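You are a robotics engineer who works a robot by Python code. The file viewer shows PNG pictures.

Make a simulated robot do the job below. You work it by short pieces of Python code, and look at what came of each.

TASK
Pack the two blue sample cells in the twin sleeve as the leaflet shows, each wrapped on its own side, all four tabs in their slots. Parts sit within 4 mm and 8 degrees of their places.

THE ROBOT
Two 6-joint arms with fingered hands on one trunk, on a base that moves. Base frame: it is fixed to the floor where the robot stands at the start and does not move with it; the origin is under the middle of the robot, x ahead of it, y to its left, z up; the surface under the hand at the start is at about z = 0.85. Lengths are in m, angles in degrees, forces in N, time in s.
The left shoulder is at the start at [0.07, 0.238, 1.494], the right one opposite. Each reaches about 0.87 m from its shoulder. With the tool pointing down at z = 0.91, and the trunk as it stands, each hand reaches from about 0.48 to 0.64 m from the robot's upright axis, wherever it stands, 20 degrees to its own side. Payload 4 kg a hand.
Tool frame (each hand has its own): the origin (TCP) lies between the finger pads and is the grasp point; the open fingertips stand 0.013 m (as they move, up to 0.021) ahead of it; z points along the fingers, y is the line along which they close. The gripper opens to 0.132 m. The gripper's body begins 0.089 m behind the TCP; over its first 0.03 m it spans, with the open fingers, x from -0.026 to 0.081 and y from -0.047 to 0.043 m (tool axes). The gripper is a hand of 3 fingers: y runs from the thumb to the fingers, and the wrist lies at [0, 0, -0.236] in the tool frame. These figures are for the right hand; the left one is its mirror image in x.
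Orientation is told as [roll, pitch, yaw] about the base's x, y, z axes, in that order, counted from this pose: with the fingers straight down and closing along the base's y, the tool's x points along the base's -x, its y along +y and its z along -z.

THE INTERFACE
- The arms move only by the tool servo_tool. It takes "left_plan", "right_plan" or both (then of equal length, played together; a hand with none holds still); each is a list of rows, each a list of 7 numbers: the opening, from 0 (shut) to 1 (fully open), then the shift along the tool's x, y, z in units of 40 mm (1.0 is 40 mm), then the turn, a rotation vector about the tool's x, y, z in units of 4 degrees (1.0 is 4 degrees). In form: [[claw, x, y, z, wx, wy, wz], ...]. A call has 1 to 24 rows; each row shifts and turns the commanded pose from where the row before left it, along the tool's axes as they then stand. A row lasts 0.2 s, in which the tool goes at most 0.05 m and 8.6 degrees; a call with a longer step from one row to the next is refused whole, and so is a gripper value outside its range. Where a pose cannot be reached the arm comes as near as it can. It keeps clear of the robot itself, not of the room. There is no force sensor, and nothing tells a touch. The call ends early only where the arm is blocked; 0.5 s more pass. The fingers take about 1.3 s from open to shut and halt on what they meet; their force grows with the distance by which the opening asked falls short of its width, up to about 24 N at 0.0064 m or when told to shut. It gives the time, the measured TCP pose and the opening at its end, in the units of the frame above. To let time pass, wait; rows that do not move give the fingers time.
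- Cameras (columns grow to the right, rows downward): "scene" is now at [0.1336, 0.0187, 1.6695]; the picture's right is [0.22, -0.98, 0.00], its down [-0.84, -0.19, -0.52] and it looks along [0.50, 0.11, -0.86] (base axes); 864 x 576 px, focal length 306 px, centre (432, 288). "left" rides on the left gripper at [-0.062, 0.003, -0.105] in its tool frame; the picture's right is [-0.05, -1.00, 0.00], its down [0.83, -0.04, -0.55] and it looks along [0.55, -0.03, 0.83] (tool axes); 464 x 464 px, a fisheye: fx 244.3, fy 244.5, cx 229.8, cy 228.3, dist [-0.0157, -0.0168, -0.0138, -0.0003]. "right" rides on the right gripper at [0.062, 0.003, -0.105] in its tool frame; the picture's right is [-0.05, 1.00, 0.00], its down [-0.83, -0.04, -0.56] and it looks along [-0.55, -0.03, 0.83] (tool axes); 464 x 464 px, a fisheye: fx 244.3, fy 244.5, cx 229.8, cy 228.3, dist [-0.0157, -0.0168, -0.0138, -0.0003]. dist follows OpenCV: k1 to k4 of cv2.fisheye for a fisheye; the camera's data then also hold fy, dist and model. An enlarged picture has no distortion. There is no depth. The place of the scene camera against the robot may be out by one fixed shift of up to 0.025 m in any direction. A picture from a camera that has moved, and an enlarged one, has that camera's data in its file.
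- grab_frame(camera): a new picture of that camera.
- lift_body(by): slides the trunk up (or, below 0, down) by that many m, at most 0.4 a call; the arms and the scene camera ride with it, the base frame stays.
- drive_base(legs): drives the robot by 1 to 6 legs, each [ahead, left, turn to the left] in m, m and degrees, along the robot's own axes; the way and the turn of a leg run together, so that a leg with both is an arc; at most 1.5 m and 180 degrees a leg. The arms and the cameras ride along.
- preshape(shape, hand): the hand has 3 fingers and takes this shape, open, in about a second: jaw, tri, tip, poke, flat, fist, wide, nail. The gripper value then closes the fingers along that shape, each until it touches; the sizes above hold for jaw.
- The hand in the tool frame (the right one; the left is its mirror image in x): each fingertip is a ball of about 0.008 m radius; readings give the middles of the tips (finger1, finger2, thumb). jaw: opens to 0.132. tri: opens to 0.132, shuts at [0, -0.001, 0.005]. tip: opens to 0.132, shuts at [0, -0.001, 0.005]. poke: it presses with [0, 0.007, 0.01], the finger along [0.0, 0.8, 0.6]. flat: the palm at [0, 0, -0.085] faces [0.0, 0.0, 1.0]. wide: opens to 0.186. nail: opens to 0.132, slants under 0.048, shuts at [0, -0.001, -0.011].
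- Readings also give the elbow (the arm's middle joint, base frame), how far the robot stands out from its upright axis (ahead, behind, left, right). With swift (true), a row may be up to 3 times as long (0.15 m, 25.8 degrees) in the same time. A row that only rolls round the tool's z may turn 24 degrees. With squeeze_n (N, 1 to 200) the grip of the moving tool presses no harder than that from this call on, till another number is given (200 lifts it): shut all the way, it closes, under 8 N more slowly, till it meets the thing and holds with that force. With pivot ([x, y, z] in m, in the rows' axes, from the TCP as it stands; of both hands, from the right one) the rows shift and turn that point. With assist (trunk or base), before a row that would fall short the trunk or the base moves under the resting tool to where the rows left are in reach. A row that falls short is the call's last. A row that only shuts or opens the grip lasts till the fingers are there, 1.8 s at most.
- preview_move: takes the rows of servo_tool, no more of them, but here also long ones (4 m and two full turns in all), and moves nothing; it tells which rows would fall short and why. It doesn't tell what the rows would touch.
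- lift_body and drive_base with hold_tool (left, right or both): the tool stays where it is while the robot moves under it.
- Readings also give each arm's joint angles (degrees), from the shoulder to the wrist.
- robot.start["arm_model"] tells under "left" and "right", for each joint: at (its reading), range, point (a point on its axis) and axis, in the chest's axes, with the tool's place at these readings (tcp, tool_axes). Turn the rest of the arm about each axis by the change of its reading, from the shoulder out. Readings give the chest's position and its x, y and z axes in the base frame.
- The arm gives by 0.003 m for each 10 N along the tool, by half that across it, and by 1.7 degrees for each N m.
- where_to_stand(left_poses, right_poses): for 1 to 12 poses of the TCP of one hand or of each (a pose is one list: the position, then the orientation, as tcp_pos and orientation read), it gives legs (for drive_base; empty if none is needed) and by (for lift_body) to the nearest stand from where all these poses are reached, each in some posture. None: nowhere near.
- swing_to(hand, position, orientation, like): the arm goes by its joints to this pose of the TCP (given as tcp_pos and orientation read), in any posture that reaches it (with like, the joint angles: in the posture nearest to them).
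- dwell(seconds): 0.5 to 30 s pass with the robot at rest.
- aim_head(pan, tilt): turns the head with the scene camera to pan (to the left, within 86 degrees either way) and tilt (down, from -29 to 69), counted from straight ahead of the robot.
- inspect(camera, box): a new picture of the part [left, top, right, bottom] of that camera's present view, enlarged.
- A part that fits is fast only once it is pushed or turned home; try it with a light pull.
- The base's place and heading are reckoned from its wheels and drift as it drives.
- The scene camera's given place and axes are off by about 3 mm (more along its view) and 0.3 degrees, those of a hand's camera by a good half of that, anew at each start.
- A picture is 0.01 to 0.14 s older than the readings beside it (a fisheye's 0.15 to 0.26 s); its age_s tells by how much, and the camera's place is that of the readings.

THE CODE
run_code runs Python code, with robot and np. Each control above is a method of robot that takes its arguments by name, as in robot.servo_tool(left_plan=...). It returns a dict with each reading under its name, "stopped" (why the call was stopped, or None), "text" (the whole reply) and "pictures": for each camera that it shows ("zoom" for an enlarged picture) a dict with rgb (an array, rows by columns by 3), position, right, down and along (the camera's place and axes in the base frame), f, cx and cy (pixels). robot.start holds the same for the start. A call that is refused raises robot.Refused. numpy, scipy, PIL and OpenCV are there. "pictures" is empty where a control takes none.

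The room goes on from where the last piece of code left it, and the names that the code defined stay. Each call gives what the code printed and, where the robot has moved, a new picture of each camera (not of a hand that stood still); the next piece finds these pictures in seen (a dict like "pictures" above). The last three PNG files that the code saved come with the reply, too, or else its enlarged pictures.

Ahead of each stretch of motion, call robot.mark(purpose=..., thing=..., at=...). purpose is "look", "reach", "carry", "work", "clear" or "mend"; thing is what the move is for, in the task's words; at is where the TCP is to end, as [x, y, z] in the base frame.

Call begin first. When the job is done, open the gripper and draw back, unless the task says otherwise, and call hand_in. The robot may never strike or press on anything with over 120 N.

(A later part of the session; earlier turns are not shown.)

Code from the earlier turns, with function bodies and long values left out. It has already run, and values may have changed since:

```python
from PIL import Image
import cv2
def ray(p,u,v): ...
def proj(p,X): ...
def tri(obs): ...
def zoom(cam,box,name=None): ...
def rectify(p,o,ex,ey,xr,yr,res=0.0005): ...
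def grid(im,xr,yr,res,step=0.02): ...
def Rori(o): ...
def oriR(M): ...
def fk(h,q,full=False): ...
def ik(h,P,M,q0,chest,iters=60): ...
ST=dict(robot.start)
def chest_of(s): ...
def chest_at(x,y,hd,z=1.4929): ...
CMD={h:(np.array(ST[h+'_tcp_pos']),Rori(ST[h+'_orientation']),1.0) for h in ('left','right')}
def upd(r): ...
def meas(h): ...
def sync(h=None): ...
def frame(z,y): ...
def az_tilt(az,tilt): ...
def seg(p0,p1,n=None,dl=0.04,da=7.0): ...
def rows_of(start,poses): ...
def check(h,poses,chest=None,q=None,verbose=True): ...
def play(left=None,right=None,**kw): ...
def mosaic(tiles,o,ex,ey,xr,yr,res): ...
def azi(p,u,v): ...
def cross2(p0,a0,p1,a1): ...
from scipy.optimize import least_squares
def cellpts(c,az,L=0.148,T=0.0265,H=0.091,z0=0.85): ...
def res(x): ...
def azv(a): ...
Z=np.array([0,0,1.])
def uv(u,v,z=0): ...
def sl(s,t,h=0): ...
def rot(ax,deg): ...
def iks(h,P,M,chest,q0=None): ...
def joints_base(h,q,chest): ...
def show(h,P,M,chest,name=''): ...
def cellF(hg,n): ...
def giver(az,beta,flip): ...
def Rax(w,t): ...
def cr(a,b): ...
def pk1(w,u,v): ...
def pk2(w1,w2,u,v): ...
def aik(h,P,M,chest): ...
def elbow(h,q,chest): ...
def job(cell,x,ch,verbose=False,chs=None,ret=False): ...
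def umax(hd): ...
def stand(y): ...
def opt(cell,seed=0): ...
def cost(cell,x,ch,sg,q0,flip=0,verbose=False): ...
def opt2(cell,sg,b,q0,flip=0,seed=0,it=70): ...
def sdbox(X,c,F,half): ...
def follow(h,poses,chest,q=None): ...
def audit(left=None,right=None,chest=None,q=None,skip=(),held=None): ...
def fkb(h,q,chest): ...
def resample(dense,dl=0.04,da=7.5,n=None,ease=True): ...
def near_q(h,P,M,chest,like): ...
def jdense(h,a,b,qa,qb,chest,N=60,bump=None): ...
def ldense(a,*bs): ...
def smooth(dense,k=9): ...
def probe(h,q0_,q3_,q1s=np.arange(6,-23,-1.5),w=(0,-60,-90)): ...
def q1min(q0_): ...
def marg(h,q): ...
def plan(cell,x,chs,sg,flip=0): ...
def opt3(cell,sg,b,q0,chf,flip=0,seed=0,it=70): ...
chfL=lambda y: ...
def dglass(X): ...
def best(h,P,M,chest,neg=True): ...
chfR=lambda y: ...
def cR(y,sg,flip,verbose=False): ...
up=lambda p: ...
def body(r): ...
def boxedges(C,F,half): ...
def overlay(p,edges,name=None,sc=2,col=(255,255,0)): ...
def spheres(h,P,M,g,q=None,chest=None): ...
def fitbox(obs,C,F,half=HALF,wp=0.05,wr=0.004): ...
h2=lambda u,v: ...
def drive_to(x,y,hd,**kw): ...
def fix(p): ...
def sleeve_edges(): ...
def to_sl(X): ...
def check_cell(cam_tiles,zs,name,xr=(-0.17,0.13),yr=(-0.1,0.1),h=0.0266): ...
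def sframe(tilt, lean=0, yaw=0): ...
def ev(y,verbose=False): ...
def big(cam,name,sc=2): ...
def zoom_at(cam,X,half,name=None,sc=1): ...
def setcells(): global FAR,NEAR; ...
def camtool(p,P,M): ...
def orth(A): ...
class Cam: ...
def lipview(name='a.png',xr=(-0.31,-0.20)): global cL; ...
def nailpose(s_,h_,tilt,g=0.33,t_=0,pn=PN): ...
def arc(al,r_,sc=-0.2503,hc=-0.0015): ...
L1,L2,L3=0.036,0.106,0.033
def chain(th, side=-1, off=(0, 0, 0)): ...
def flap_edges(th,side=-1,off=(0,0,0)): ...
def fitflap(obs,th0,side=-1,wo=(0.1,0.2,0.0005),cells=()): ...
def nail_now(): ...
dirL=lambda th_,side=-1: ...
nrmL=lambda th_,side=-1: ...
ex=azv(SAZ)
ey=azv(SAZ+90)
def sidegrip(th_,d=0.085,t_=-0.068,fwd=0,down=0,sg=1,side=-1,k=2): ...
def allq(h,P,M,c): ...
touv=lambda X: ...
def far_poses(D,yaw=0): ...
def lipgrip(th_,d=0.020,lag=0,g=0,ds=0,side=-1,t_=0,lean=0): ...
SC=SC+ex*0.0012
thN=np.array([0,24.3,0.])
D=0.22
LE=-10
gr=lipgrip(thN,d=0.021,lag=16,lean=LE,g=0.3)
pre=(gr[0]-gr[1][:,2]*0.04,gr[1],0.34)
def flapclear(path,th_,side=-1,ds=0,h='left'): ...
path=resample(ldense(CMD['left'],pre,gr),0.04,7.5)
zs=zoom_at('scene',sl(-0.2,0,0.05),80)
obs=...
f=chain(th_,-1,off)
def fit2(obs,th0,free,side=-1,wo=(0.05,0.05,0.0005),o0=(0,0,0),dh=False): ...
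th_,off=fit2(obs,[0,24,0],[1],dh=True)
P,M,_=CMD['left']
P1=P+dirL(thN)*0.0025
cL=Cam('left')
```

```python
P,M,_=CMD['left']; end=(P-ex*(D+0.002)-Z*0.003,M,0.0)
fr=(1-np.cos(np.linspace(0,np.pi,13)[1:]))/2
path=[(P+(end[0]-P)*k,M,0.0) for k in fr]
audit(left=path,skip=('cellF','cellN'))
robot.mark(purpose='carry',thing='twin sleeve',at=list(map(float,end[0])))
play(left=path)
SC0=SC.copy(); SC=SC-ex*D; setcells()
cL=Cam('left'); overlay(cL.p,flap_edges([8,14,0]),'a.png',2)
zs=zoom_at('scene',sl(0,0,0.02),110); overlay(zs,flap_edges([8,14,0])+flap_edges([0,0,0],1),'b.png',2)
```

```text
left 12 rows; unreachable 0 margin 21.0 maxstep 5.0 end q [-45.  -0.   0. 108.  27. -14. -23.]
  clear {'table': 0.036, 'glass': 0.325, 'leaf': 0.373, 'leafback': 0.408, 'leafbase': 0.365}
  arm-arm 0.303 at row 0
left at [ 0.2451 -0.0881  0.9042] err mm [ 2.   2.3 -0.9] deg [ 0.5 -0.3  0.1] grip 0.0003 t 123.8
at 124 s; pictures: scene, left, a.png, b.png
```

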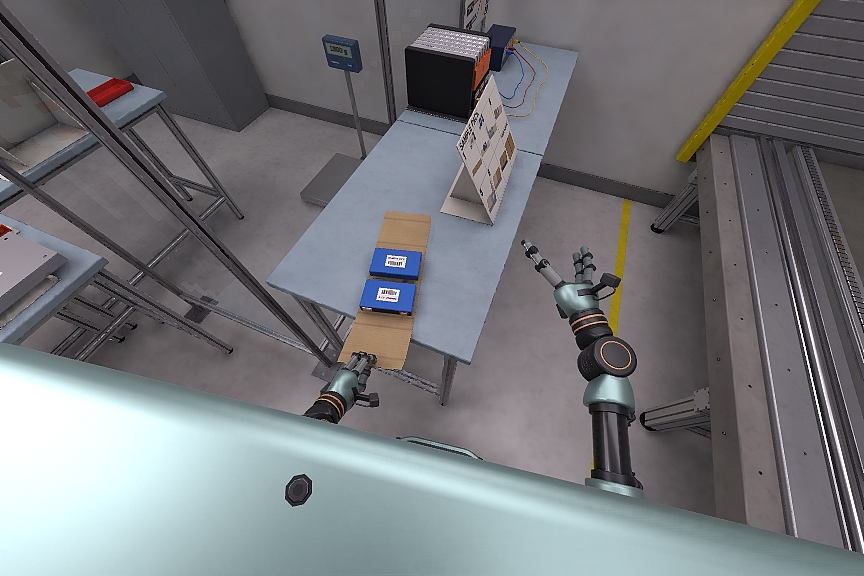

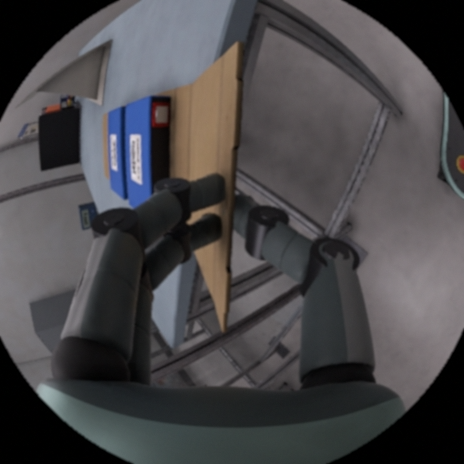

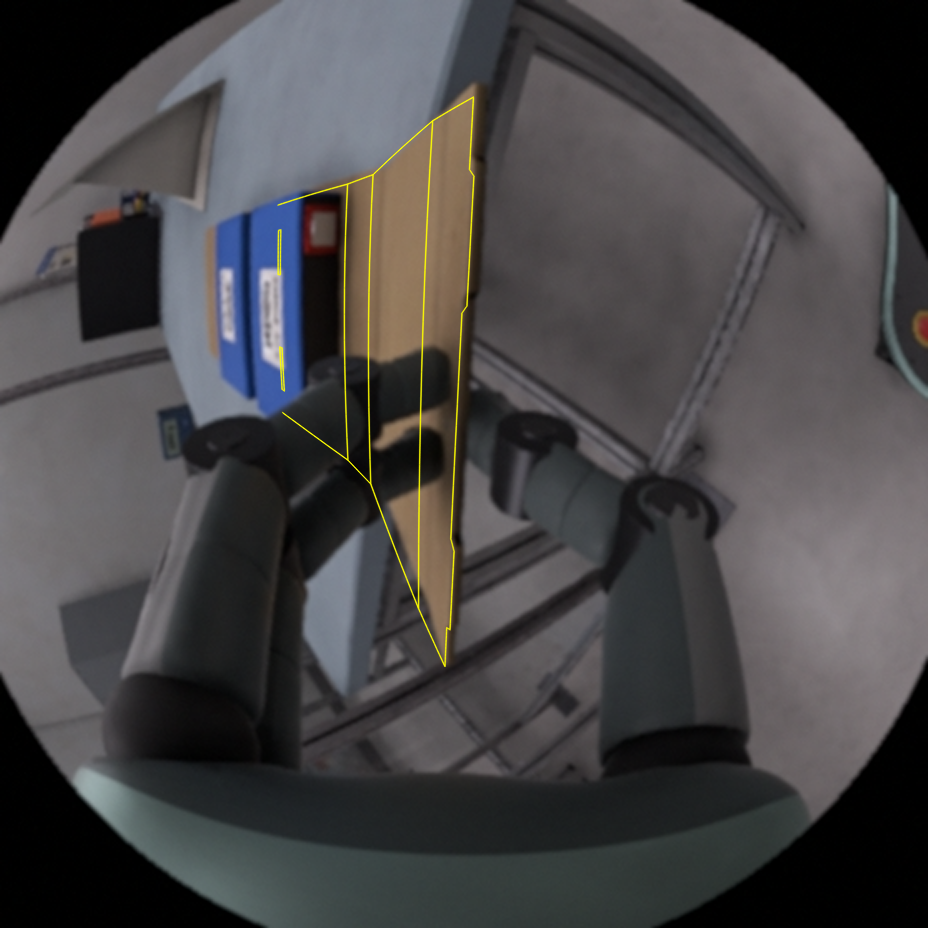

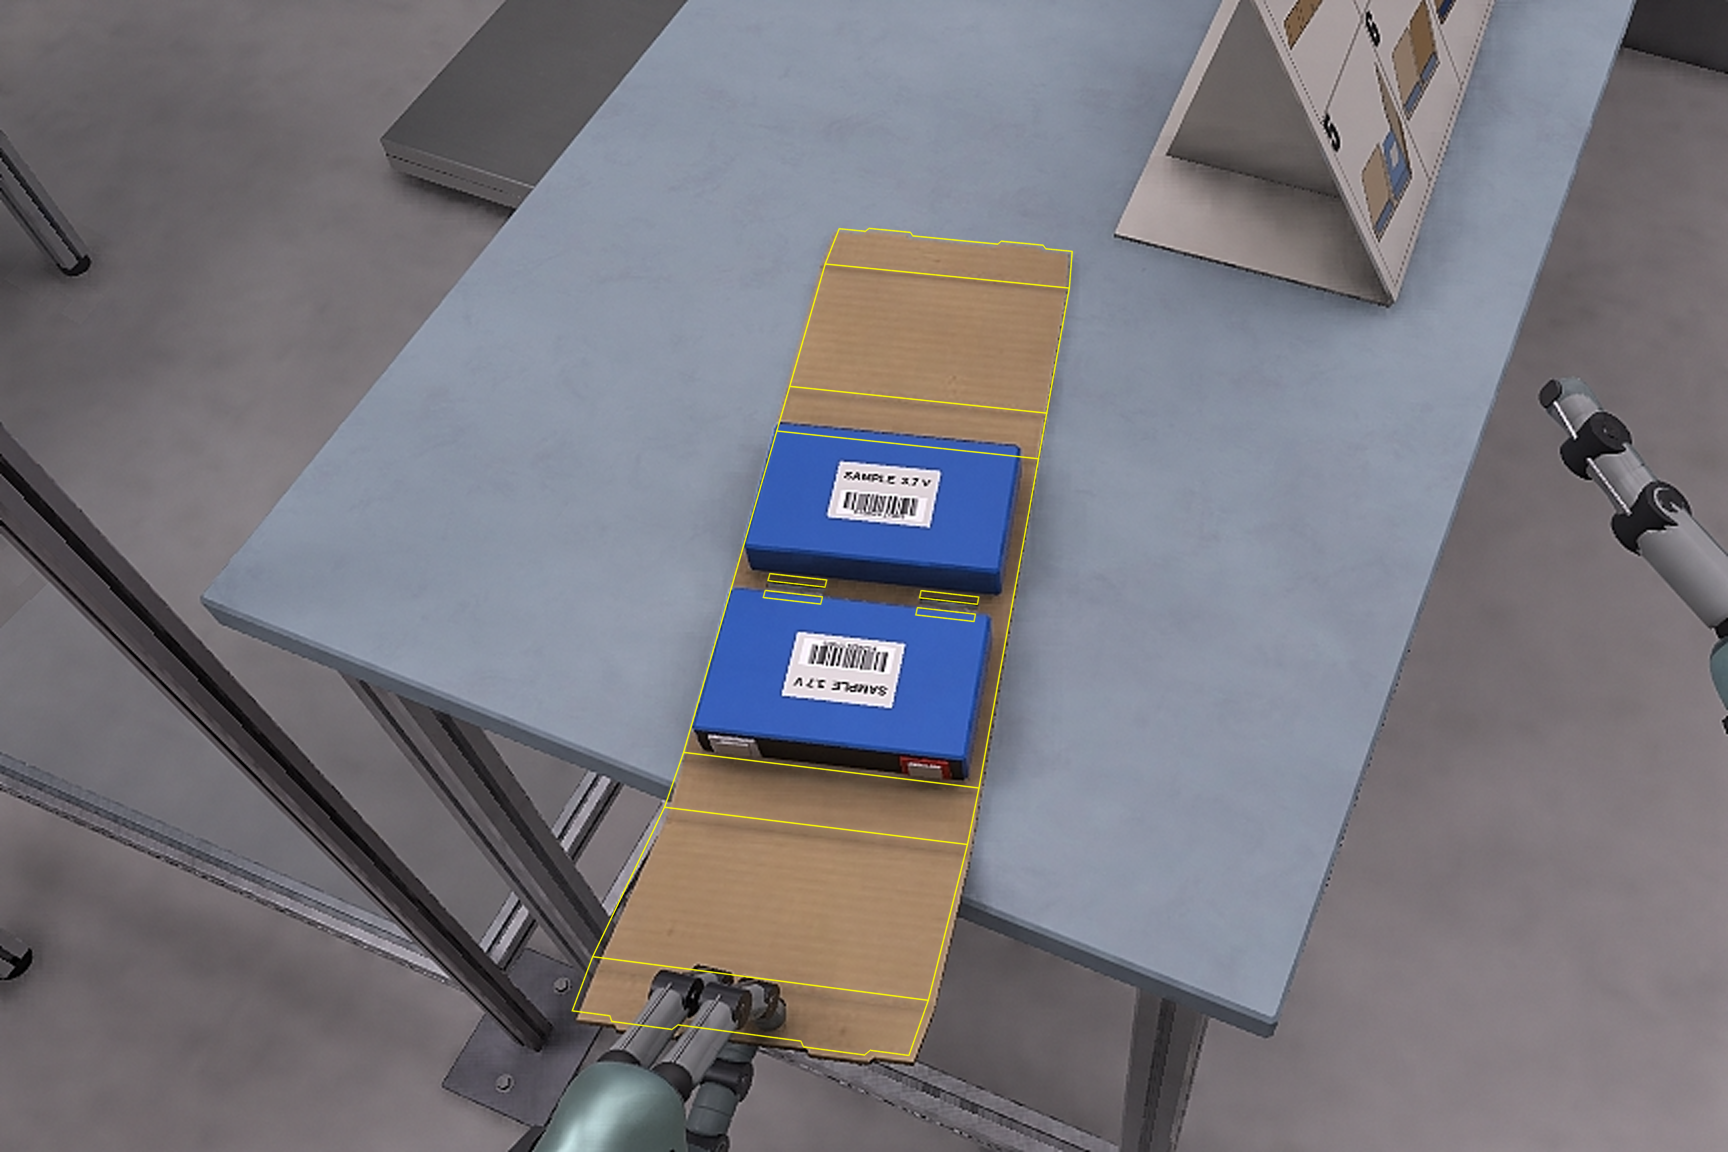

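```python
P,M,_=CMD['left']; X=P+M[:,2]*0.005; xs=to_sl(X); print(xs)
dp=0.0215
def pinchpose(al,t3,A,side=-1,dl=(0,0,0),lean=LE,d=None,g=0.0):
    p=lipgrip([0,al,t3],d=d or dp,lag=A-al-t3,side=side,lean=lean,g=g); return (p[0]+np.array(dl),p[1],g)
p0=pinchpose(23,0,40.3); dl0=P-p0[0]; print((dl0@ex*1000).round(1),(dl0@ey*1000).round(1),(dl0[2]*1000).round(1))
dl0=ex*(dl0@ex)+ey*(dl0@ey)
keys=[(23,0,40.3),(21,8,50),(15,28,65),(9,50,80),(5,68,95)]
dense=ldense(CMD['left'],*[pinchpose(*k,dl=dl0) for k in keys[1:]])
path=resample(dense,0.02,6.5)
audit(left=path,skip=('cellF',))
robot.mark(purpose='work',thing='lip of the near flap',at=list(map(float,path[-1][0])))
play(left=path); print(ST['left_fingertips'])
cL=Cam('left'); overlay(cL.p,flap_edges([0,5,68]),'a.png',2)
zs=zoom_at('scene',sl(-0.18,0,0.02),70); overlay(zs,flap_edges([0,5,68]),'b.png',1)
```

```text
[-269.144   -0.      48.924]
-2.7 -0.0 0.5
left 10 rows; unreachable 0 margin 21.4 maxstep 10.0 end q [-14.   3.   0. 102.  14. -92.   6.]
  clear {'table': 0.082, 'glass': 0.347, 'leaf': 0.498, 'leafback': 0.561, 'leafbase': 0.524, 'cellN': 0.106}
  arm-arm 0.326 at row 9
left at [ 0.2511 -0.0829  0.8891] err mm [1.  2.  1.8] deg [ 0.6 -0.3  0. ] grip 0.0003 t 126.2
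[[-0.0119, 0.0069, 0.0054], [0.0118, 0.0078, 0.0051], [0.0005, -0.0078, 0.0035]]
at 126 s; pictures: scene, left, a.png, b.png
```

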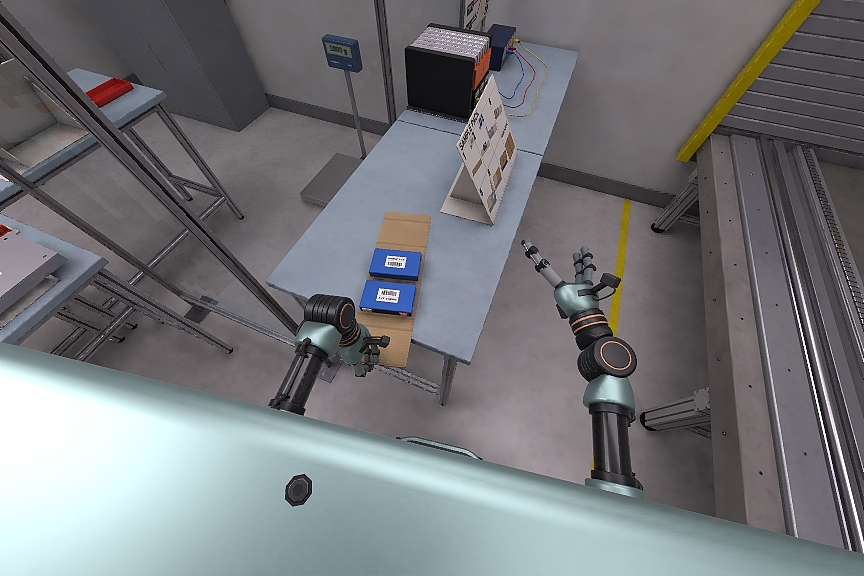

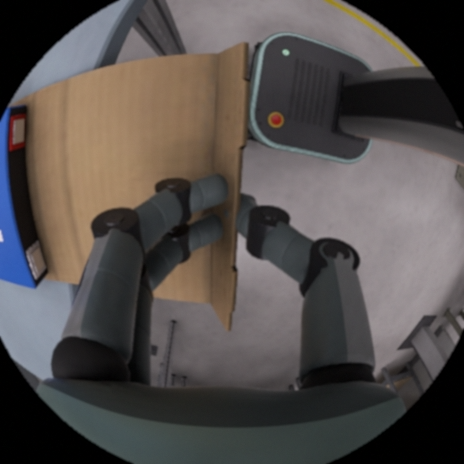

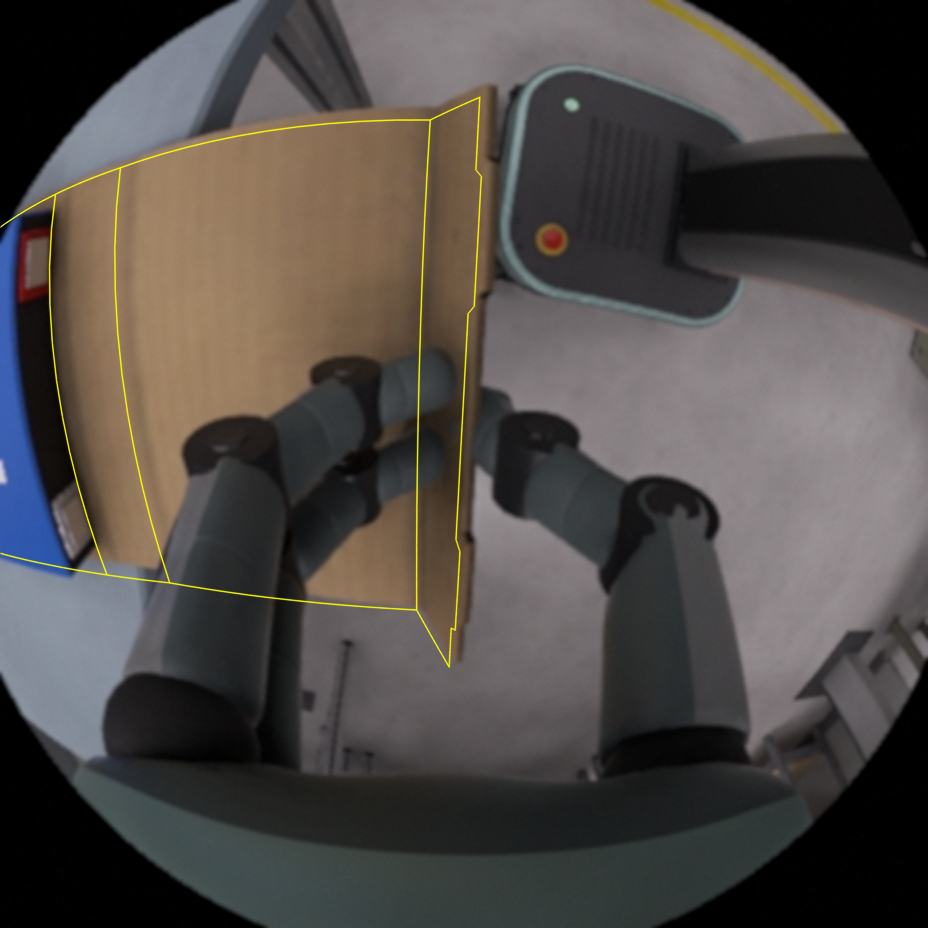

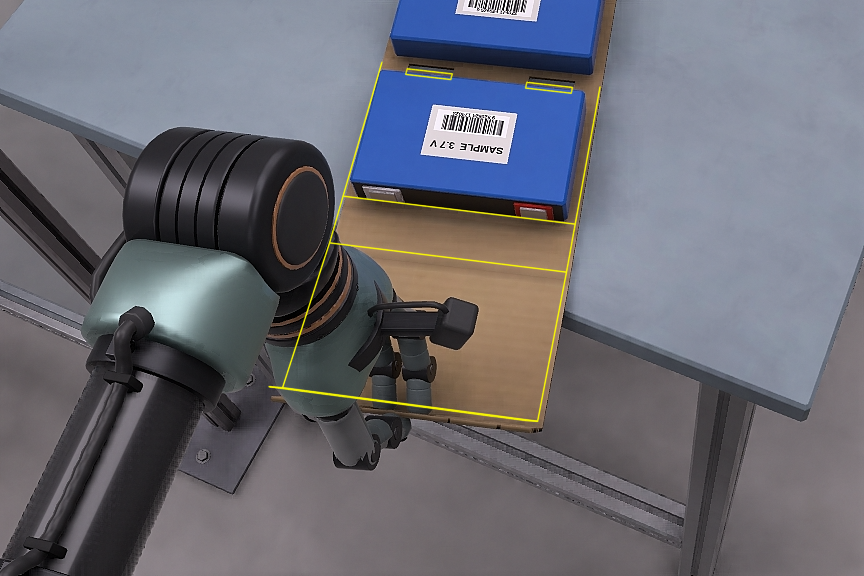

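```python
def corners_view(cam,th_,side,off=(0,0,0),name='a.png',half=40,ks=((3,0.015,-0.082),(3,0.015,0.082))):
    f=chain(th_,side,off); zz=[cam.at(f(*k),half) for k in ks]
    Image.fromarray(np.hstack([cv2.resize(z['rgb'],None,fx=2,fy=2,interpolation=cv2.INTER_CUBIC) for z in zz])).save(name); return zz
zz=corners_view(cL,[0,5,64],-1); print(zz[0]['rgb'].shape)
```

```text
(464, 464, 3)
at 126 s; pictures: a.png
```

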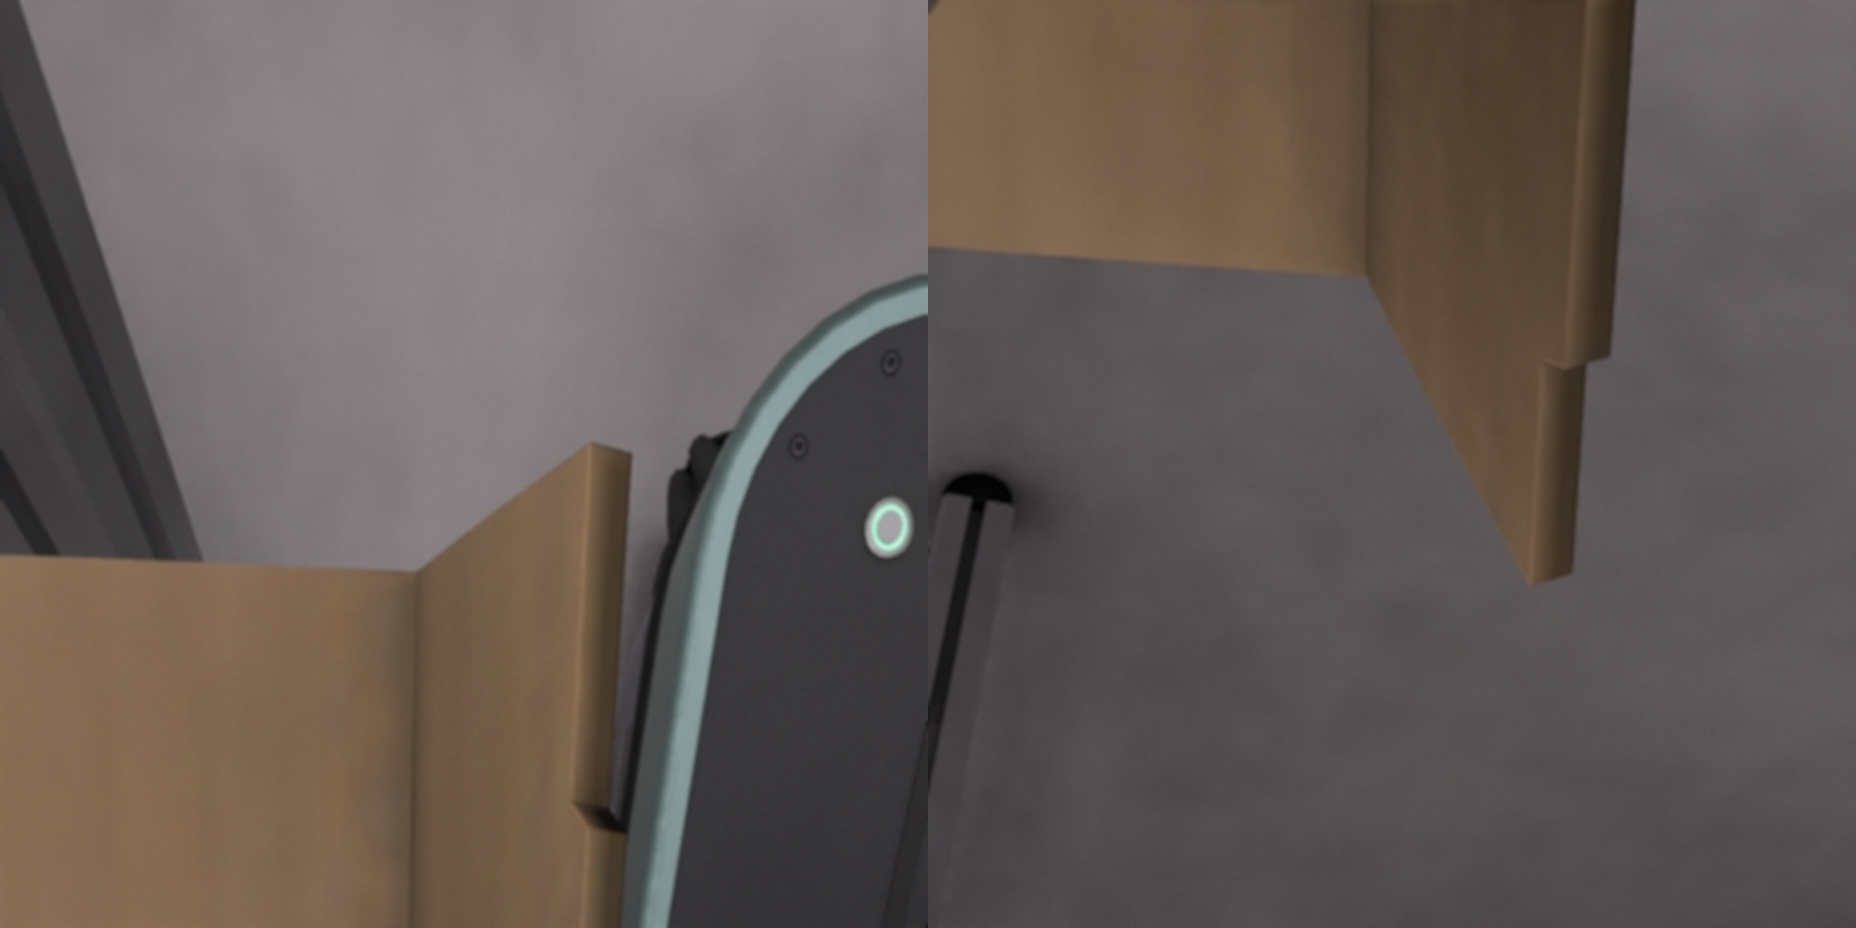

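```python
def lipfit(zz,A,B,th0,side=-1,sg=-1):
    # A,B: pixel (2x, side by side) of crease end, lip corner and a point on the lid's side edge, for -t and +t
    pa=[h2(*a) for a in A]; pb=[h2(b[0]-928,b[1]) for b in B]; th0=np.array(th0,float)
    def f(x):
        g=chain([th0[0],x[0],x[1]],side,(x[2],x[3],x[4])); out=[]
        for z_,pp,t_ in ((zz[0],pa,sg),(zz[1],pb,-sg)):
            o=np.array(z_['position'])-Z*x[5]
            out+=list(np.cross(g(3,0,t_*0.082)-o,ray(z_,*pp[0])))+list(np.cross(g(3,L3,t_*0.0795)-o,ray(z_,*pp[1])))
            if len(pp)>2:
                n_=np.cross(g(2,0,t_*0.082)-o,g(3,0,t_*0.082)-o); out.append(n_@ray(z_,*pp[2])/np.linalg.norm(n_)*0.15)
        return np.r_[out,x[2]*0.02,x[3]*0.02,x[4]*1e-4,x[5]*0.1]
    s=least_squares(f,np.r_[th0[1:],0,0,0,0],x_scale=[1,1,0.001,0.001,1,0.001]); print('th2,th3',s.x[:2].round(1),'off',(s.x[[2,3,5]]*1000).round(1),s.x[4].round(1),'res',(np.abs(f(s.x)).max()*1000).round(2)); return s.x
xf=lipfit(zz,[(417,572),(591,442),(0,556)],[(1367,276),(1531,585),(930,246)],[0,5,64])
g=chain([0,xf[0],xf[1]],-1,xf[2:5]); P,M,_=CMD['left']
print('edge',(M.T@(g(3,L3,0)+Z*xf[5]-P)*1000).round(1),'crease',(M.T@(g(3,0,0)+Z*xf[5]-P)*1000).round(1))
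```

```text
th2,th3 [ 6.8 66.7] off [-2.1 -2.4 -1.2] 0.2 res 0.3
edge [-5.5 -2.  -7.7] crease [-0.1 10.1 22.5]
at 126 s; pictures: none, as the robot has not moved
```

```python
keys=[(2,86,110),(-1,104,125),(-3.5,117.5,136)]
dense=ldense(CMD['left'],*[pinchpose(*k,dl=dl0) for k in keys])
path=resample(dense,0.02,6)
audit(left=path,skip=('cellF',)); print([q.round() for q in follow('left',path,chest_of(ST))][-4:])
print(robot.preview_move(left_plan=rows_of(CMD['left'],path))['text'][:400])
print(flapclear(path[-1:],[0,-2,117]))
```

```text
left 8 rows; unreachable 0 margin 4.0 maxstep 13.0 end q [  25.    3.    0.   39.   16. -109.    6.]
  clear {'table': 0.019, 'glass': 0.298, 'leaf': 0.354, 'leafback': 0.401, 'leafbase': 0.389, 'cellN': 0.042}
  arm-arm 0.304 at row 4
[array([   8.,    3.,    0.,   71.,   16., -110.,    8.]), array([  14.,    3.,    0.,   61.,   16., -111.,    7.]), array([  21.,    3.,    0.,   48.,   16., -110.,    7.]), array([  25.,    3.,    0.,   39.,   16., -109.,    6.])]
every row is in reach
left fingertips at the last pose, as now bent (base frame): [[0.274, -0.082, 0.863], [0.258, -0.065, 0.859], [0.258, -0.08, 0.873]]
[-4.]
at 126 s; pictures: scene
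```

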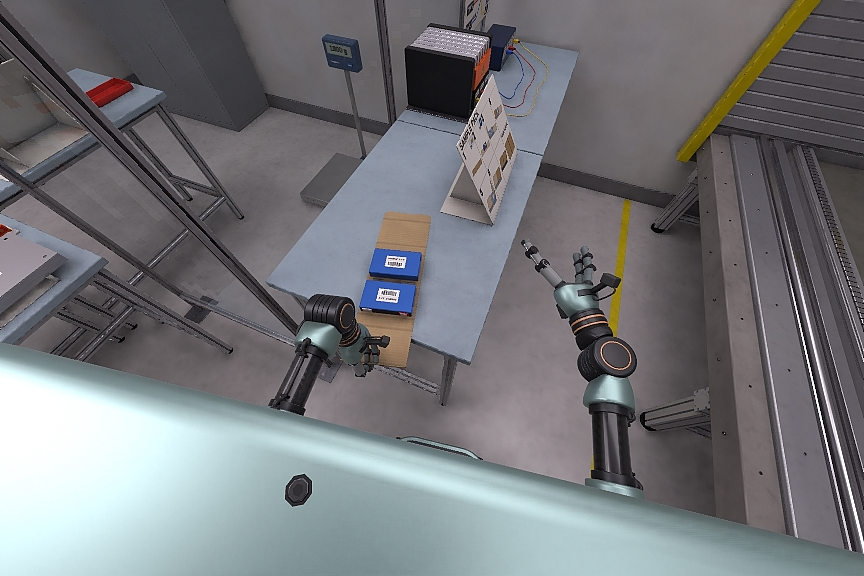

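```python
robot.mark(purpose='work',thing='lip of the near flap',at=list(map(float,path[-1][0])))
play(left=path); print(ST['left_fingertips'])
cL=Cam('left'); overlay(cL.p,flap_edges([0,-2,116],-1,(-0.002,-0.0024,0)),'b.png',2)
zz=corners_view(cL,[0,-2,116],-1,(-0.002,-0.0024,0))
```

```text
left at [ 0.2645 -0.0728  0.872 ] err mm [0.3 1.  1.8] deg [ 0.4 -0.4 -0.1] grip 0.0003 t 128.0
[[-0.0119, 0.0056, 0.0043], [0.012, 0.0058, 0.0056], [0.0002, -0.0089, 0.0042]]
at 128 s; pictures: scene, left, b.png, a.png
```

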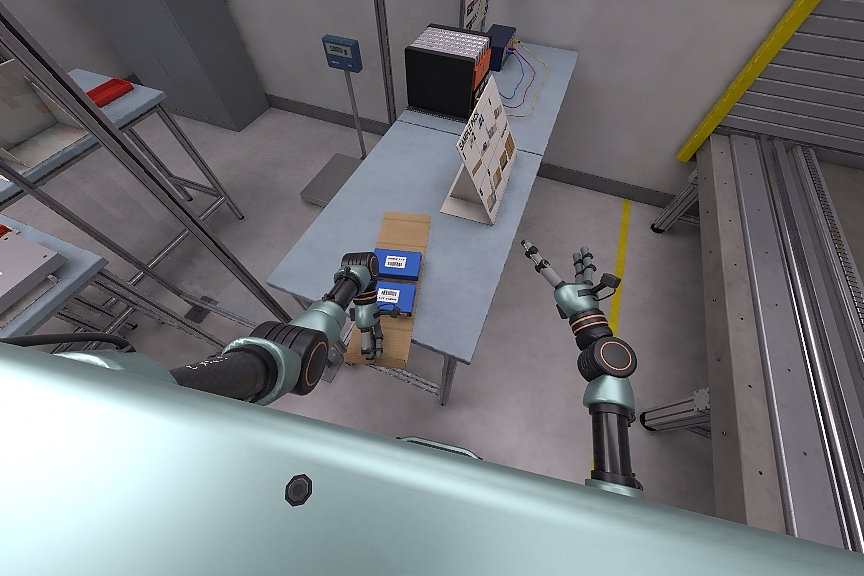

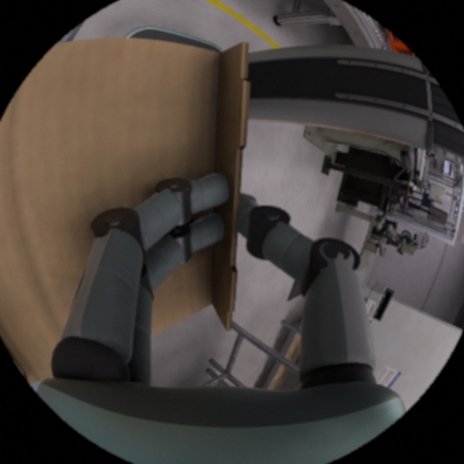

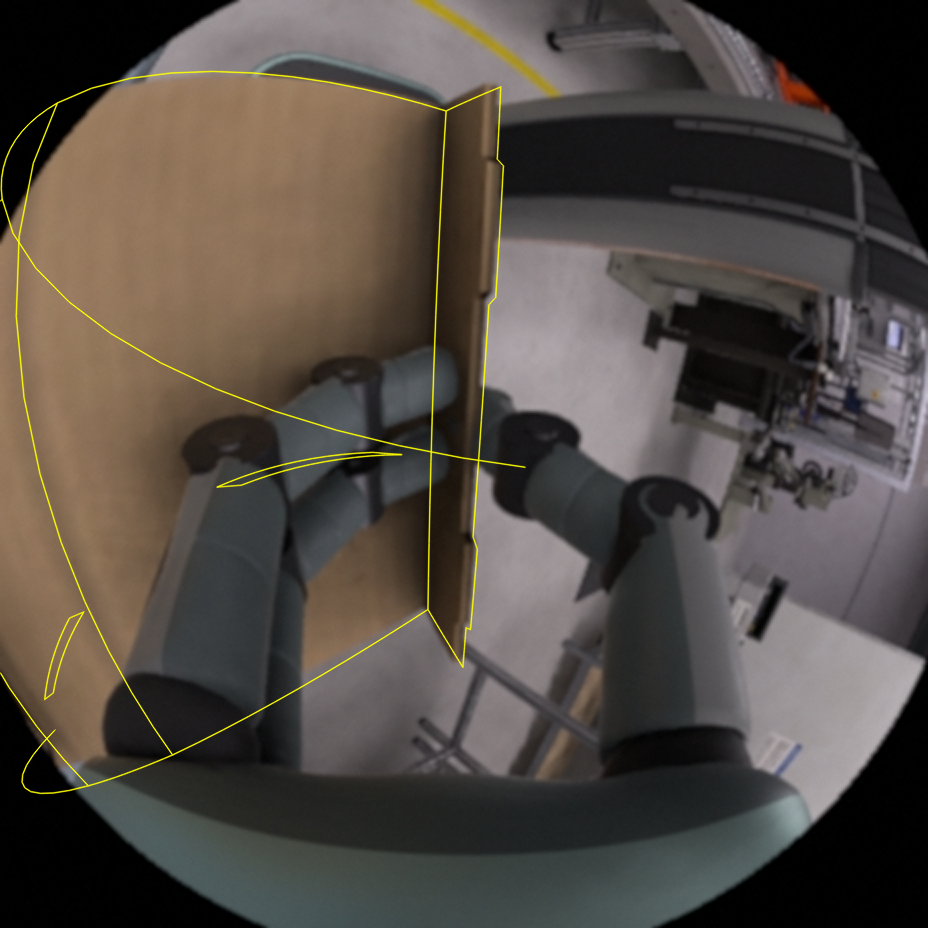

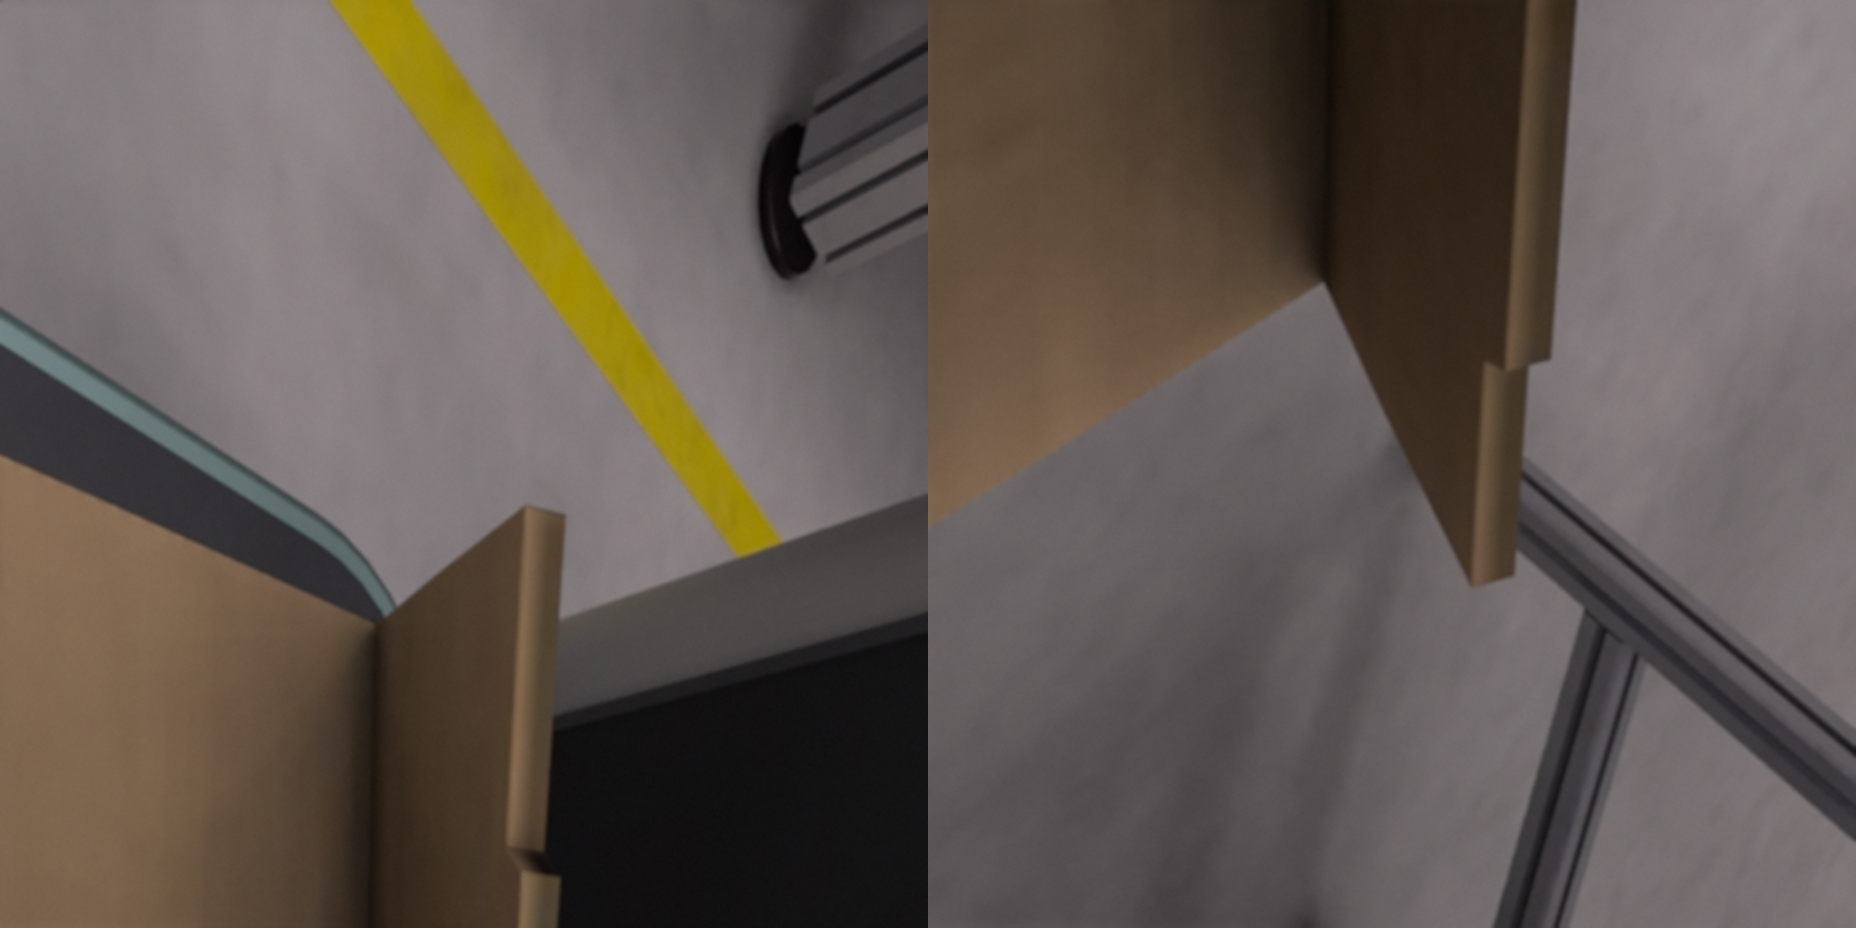

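```python
xf=lipfit(zz,[(377,624),(527,505),(0,455)],[(1326,282),(1475,587),(930,526)],[0,-2,116])
g=chain([0,xf[0],xf[1]],-1,xf[2:5]); P,M,_=CMD['left']
print('edge',(M.T@(g(3,L3,0)+Z*xf[5]-P)*1000).round(1),'crease',(M.T@(g(3,0,0)+Z*xf[5]-P)*1000).round(1))
```

```text
th2,th3 [ -0.4 116.9] off [-1.2 -2.4 -3.8] 0.2 res 0.49
edge [-5.6 -2.  -8.2] crease [-0.2  9.  22.4]
at 128 s; pictures: none, as the robot has not moved
```

```python
keys=[(4,108,125),(14,96,116),(23,88,112)]
dense=ldense(CMD['left'],*[pinchpose(*k,dl=dl0) for k in keys])
path=resample(dense,0.02,6.5); path[-1]=(path[-1][0],path[-1][1],0.1); path.append((path[-1][0],path[-1][1],0.3))
audit(left=path,skip=('cellF',))
robot.mark(purpose='work',thing='lip of the near flap',at=list(map(float,path[-1][0])))
play(left=path)
cL=Cam('left'); overlay(cL.p,flap_edges([0,23,88],-1,(-0.002,-0.0024,0)),'b.png',2)
zz=corners_view(cL,[0,23,88],-1,(-0.002,-0.0024,0))
```

```text
left 6 rows; unreachable 0 margin 2.9 maxstep 15.0 end q [   2.    4.    0.   89.   17. -112.   10.]
  clear {'table': 0.024, 'glass': 0.301, 'leaf': 0.361, 'leafback': 0.41, 'leafbase': 0.403, 'cellN': 0.051}
  arm-arm 0.298 at row 4
left at [ 0.268  -0.0703  0.9194] err mm [-0.4  0.1 -0.2] deg [0.3 0.1 0. ] grip 0.0407 t 130.1
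at 130 s; pictures: scene, left, b.png, a.png
```

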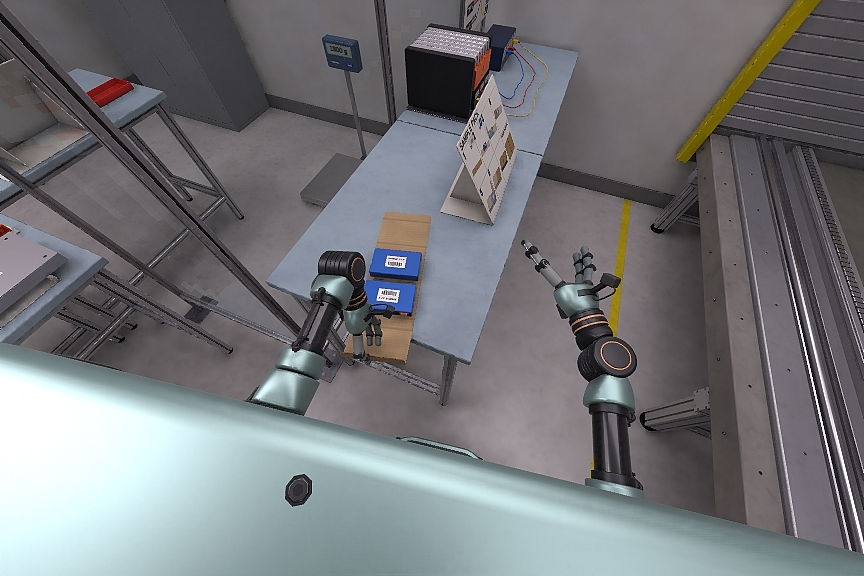

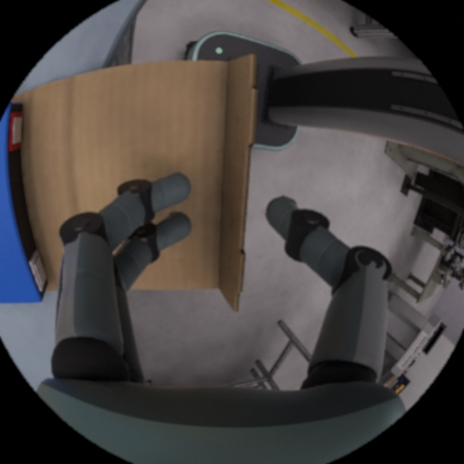

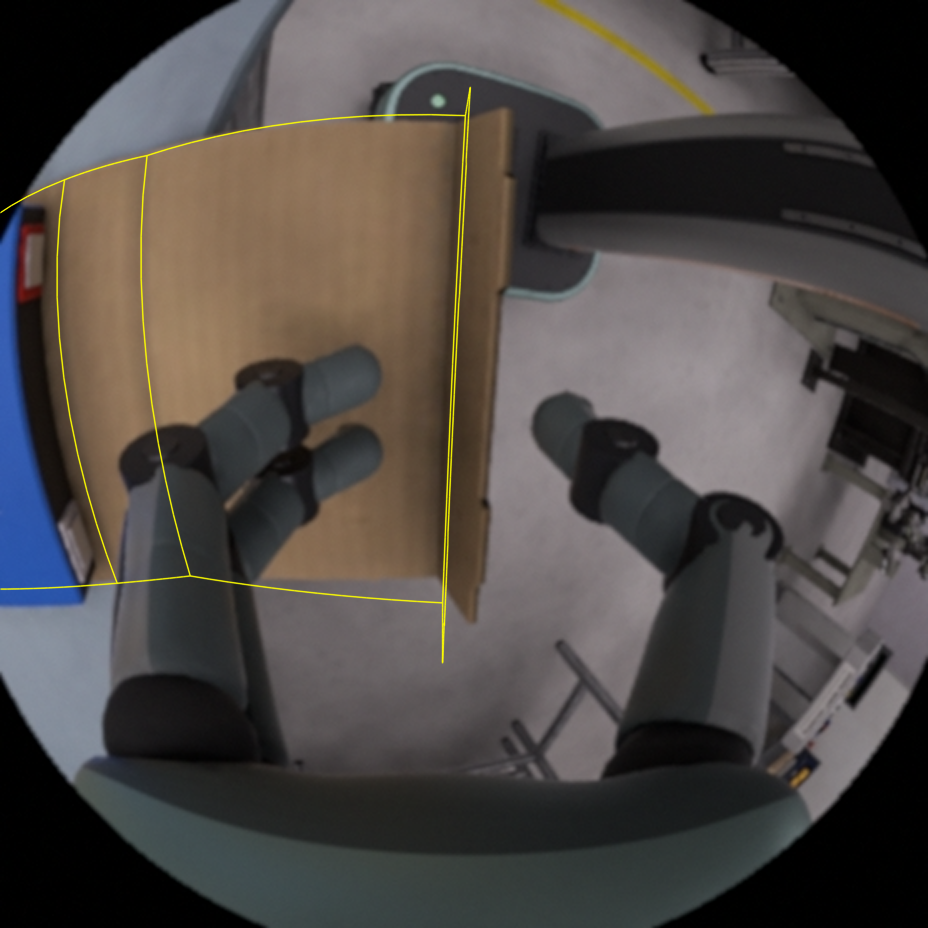

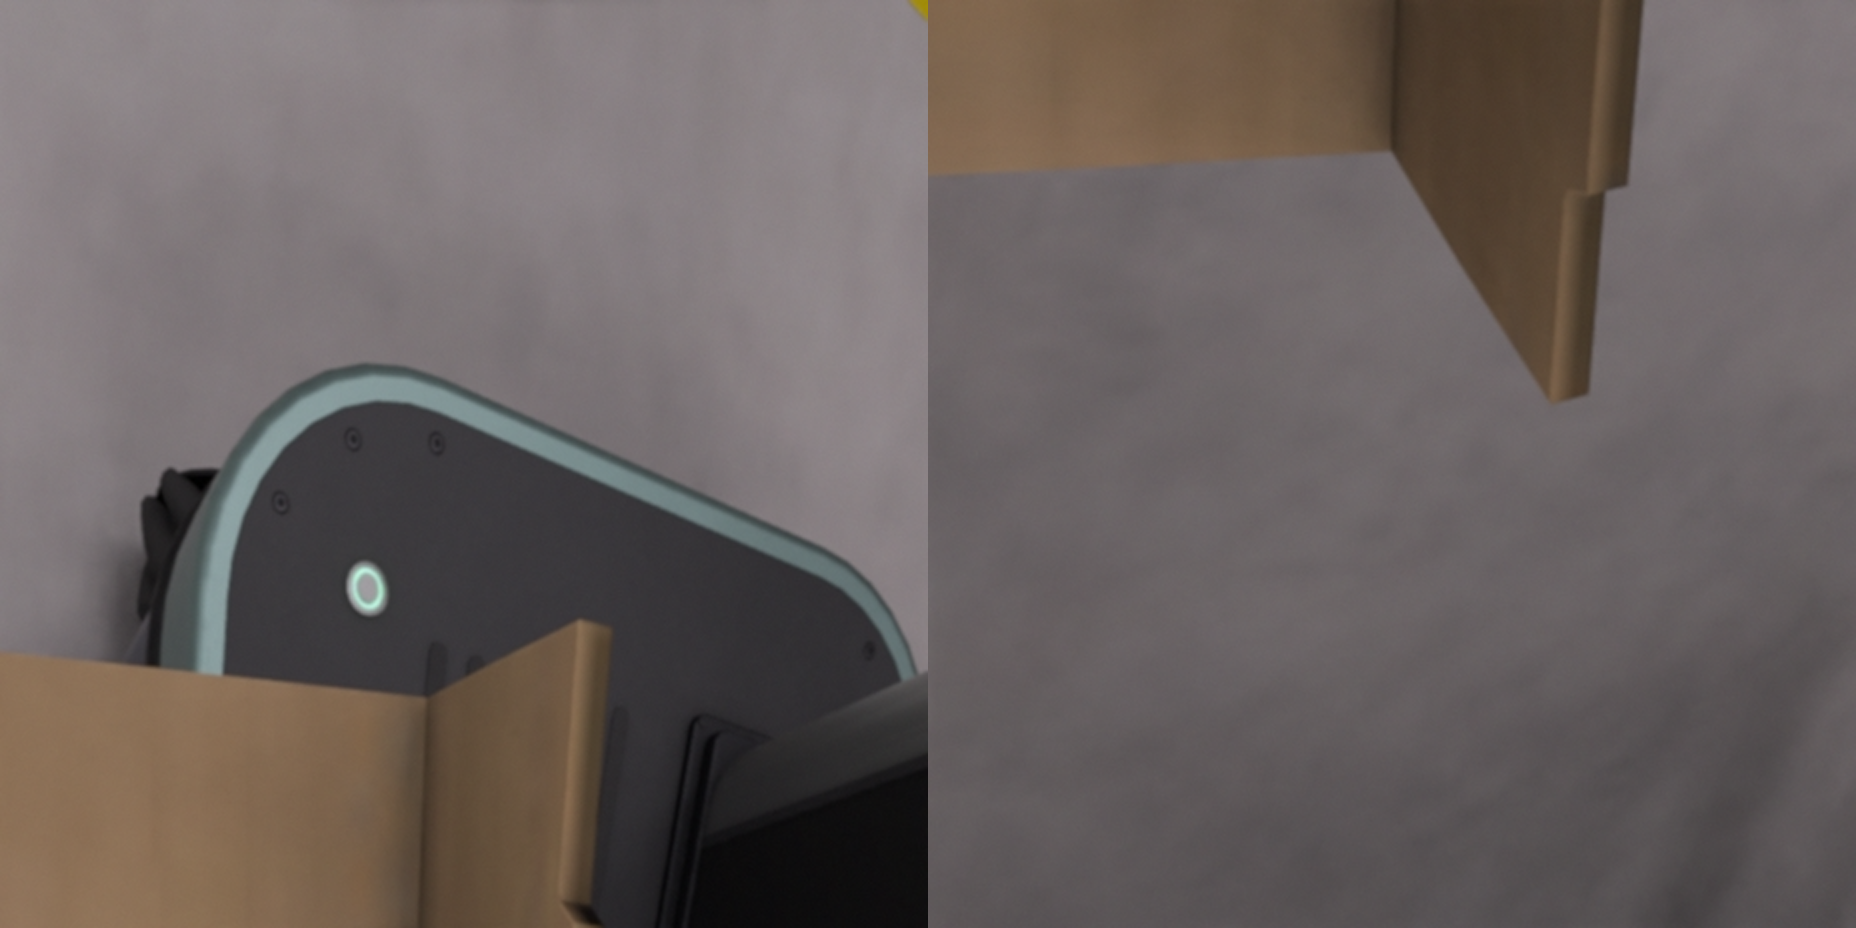

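```python
xf=lipfit(zz,[(428,696),(581,619),(0,653)],[(1393,151),(1553,404),(930,177)],[0,17,70])
g=chain([0,xf[0],xf[1]],-1,xf[2:5]); P,M,_=CMD['left']
print('edge',(M.T@(g(3,L3,0)+Z*xf[5]-P)*1000).round(1),'crease',(M.T@(g(3,0,0)+Z*xf[5]-P)*1000).round(1))
overlay(cL.p,[(a+Z*xf[5],b+Z*xf[5]) for a,b in flap_edges([0,xf[0],xf[1]],-1,xf[2:5])],'b.png',2);
```

```text
th2,th3 [13.5 77.3] off [ 0.  -2.7  2.5] 0.1 res 0.39
edge [-2.3 -7.3 10.3] crease [ 3.   4.6 40.6]
at 130 s; pictures: b.png
```

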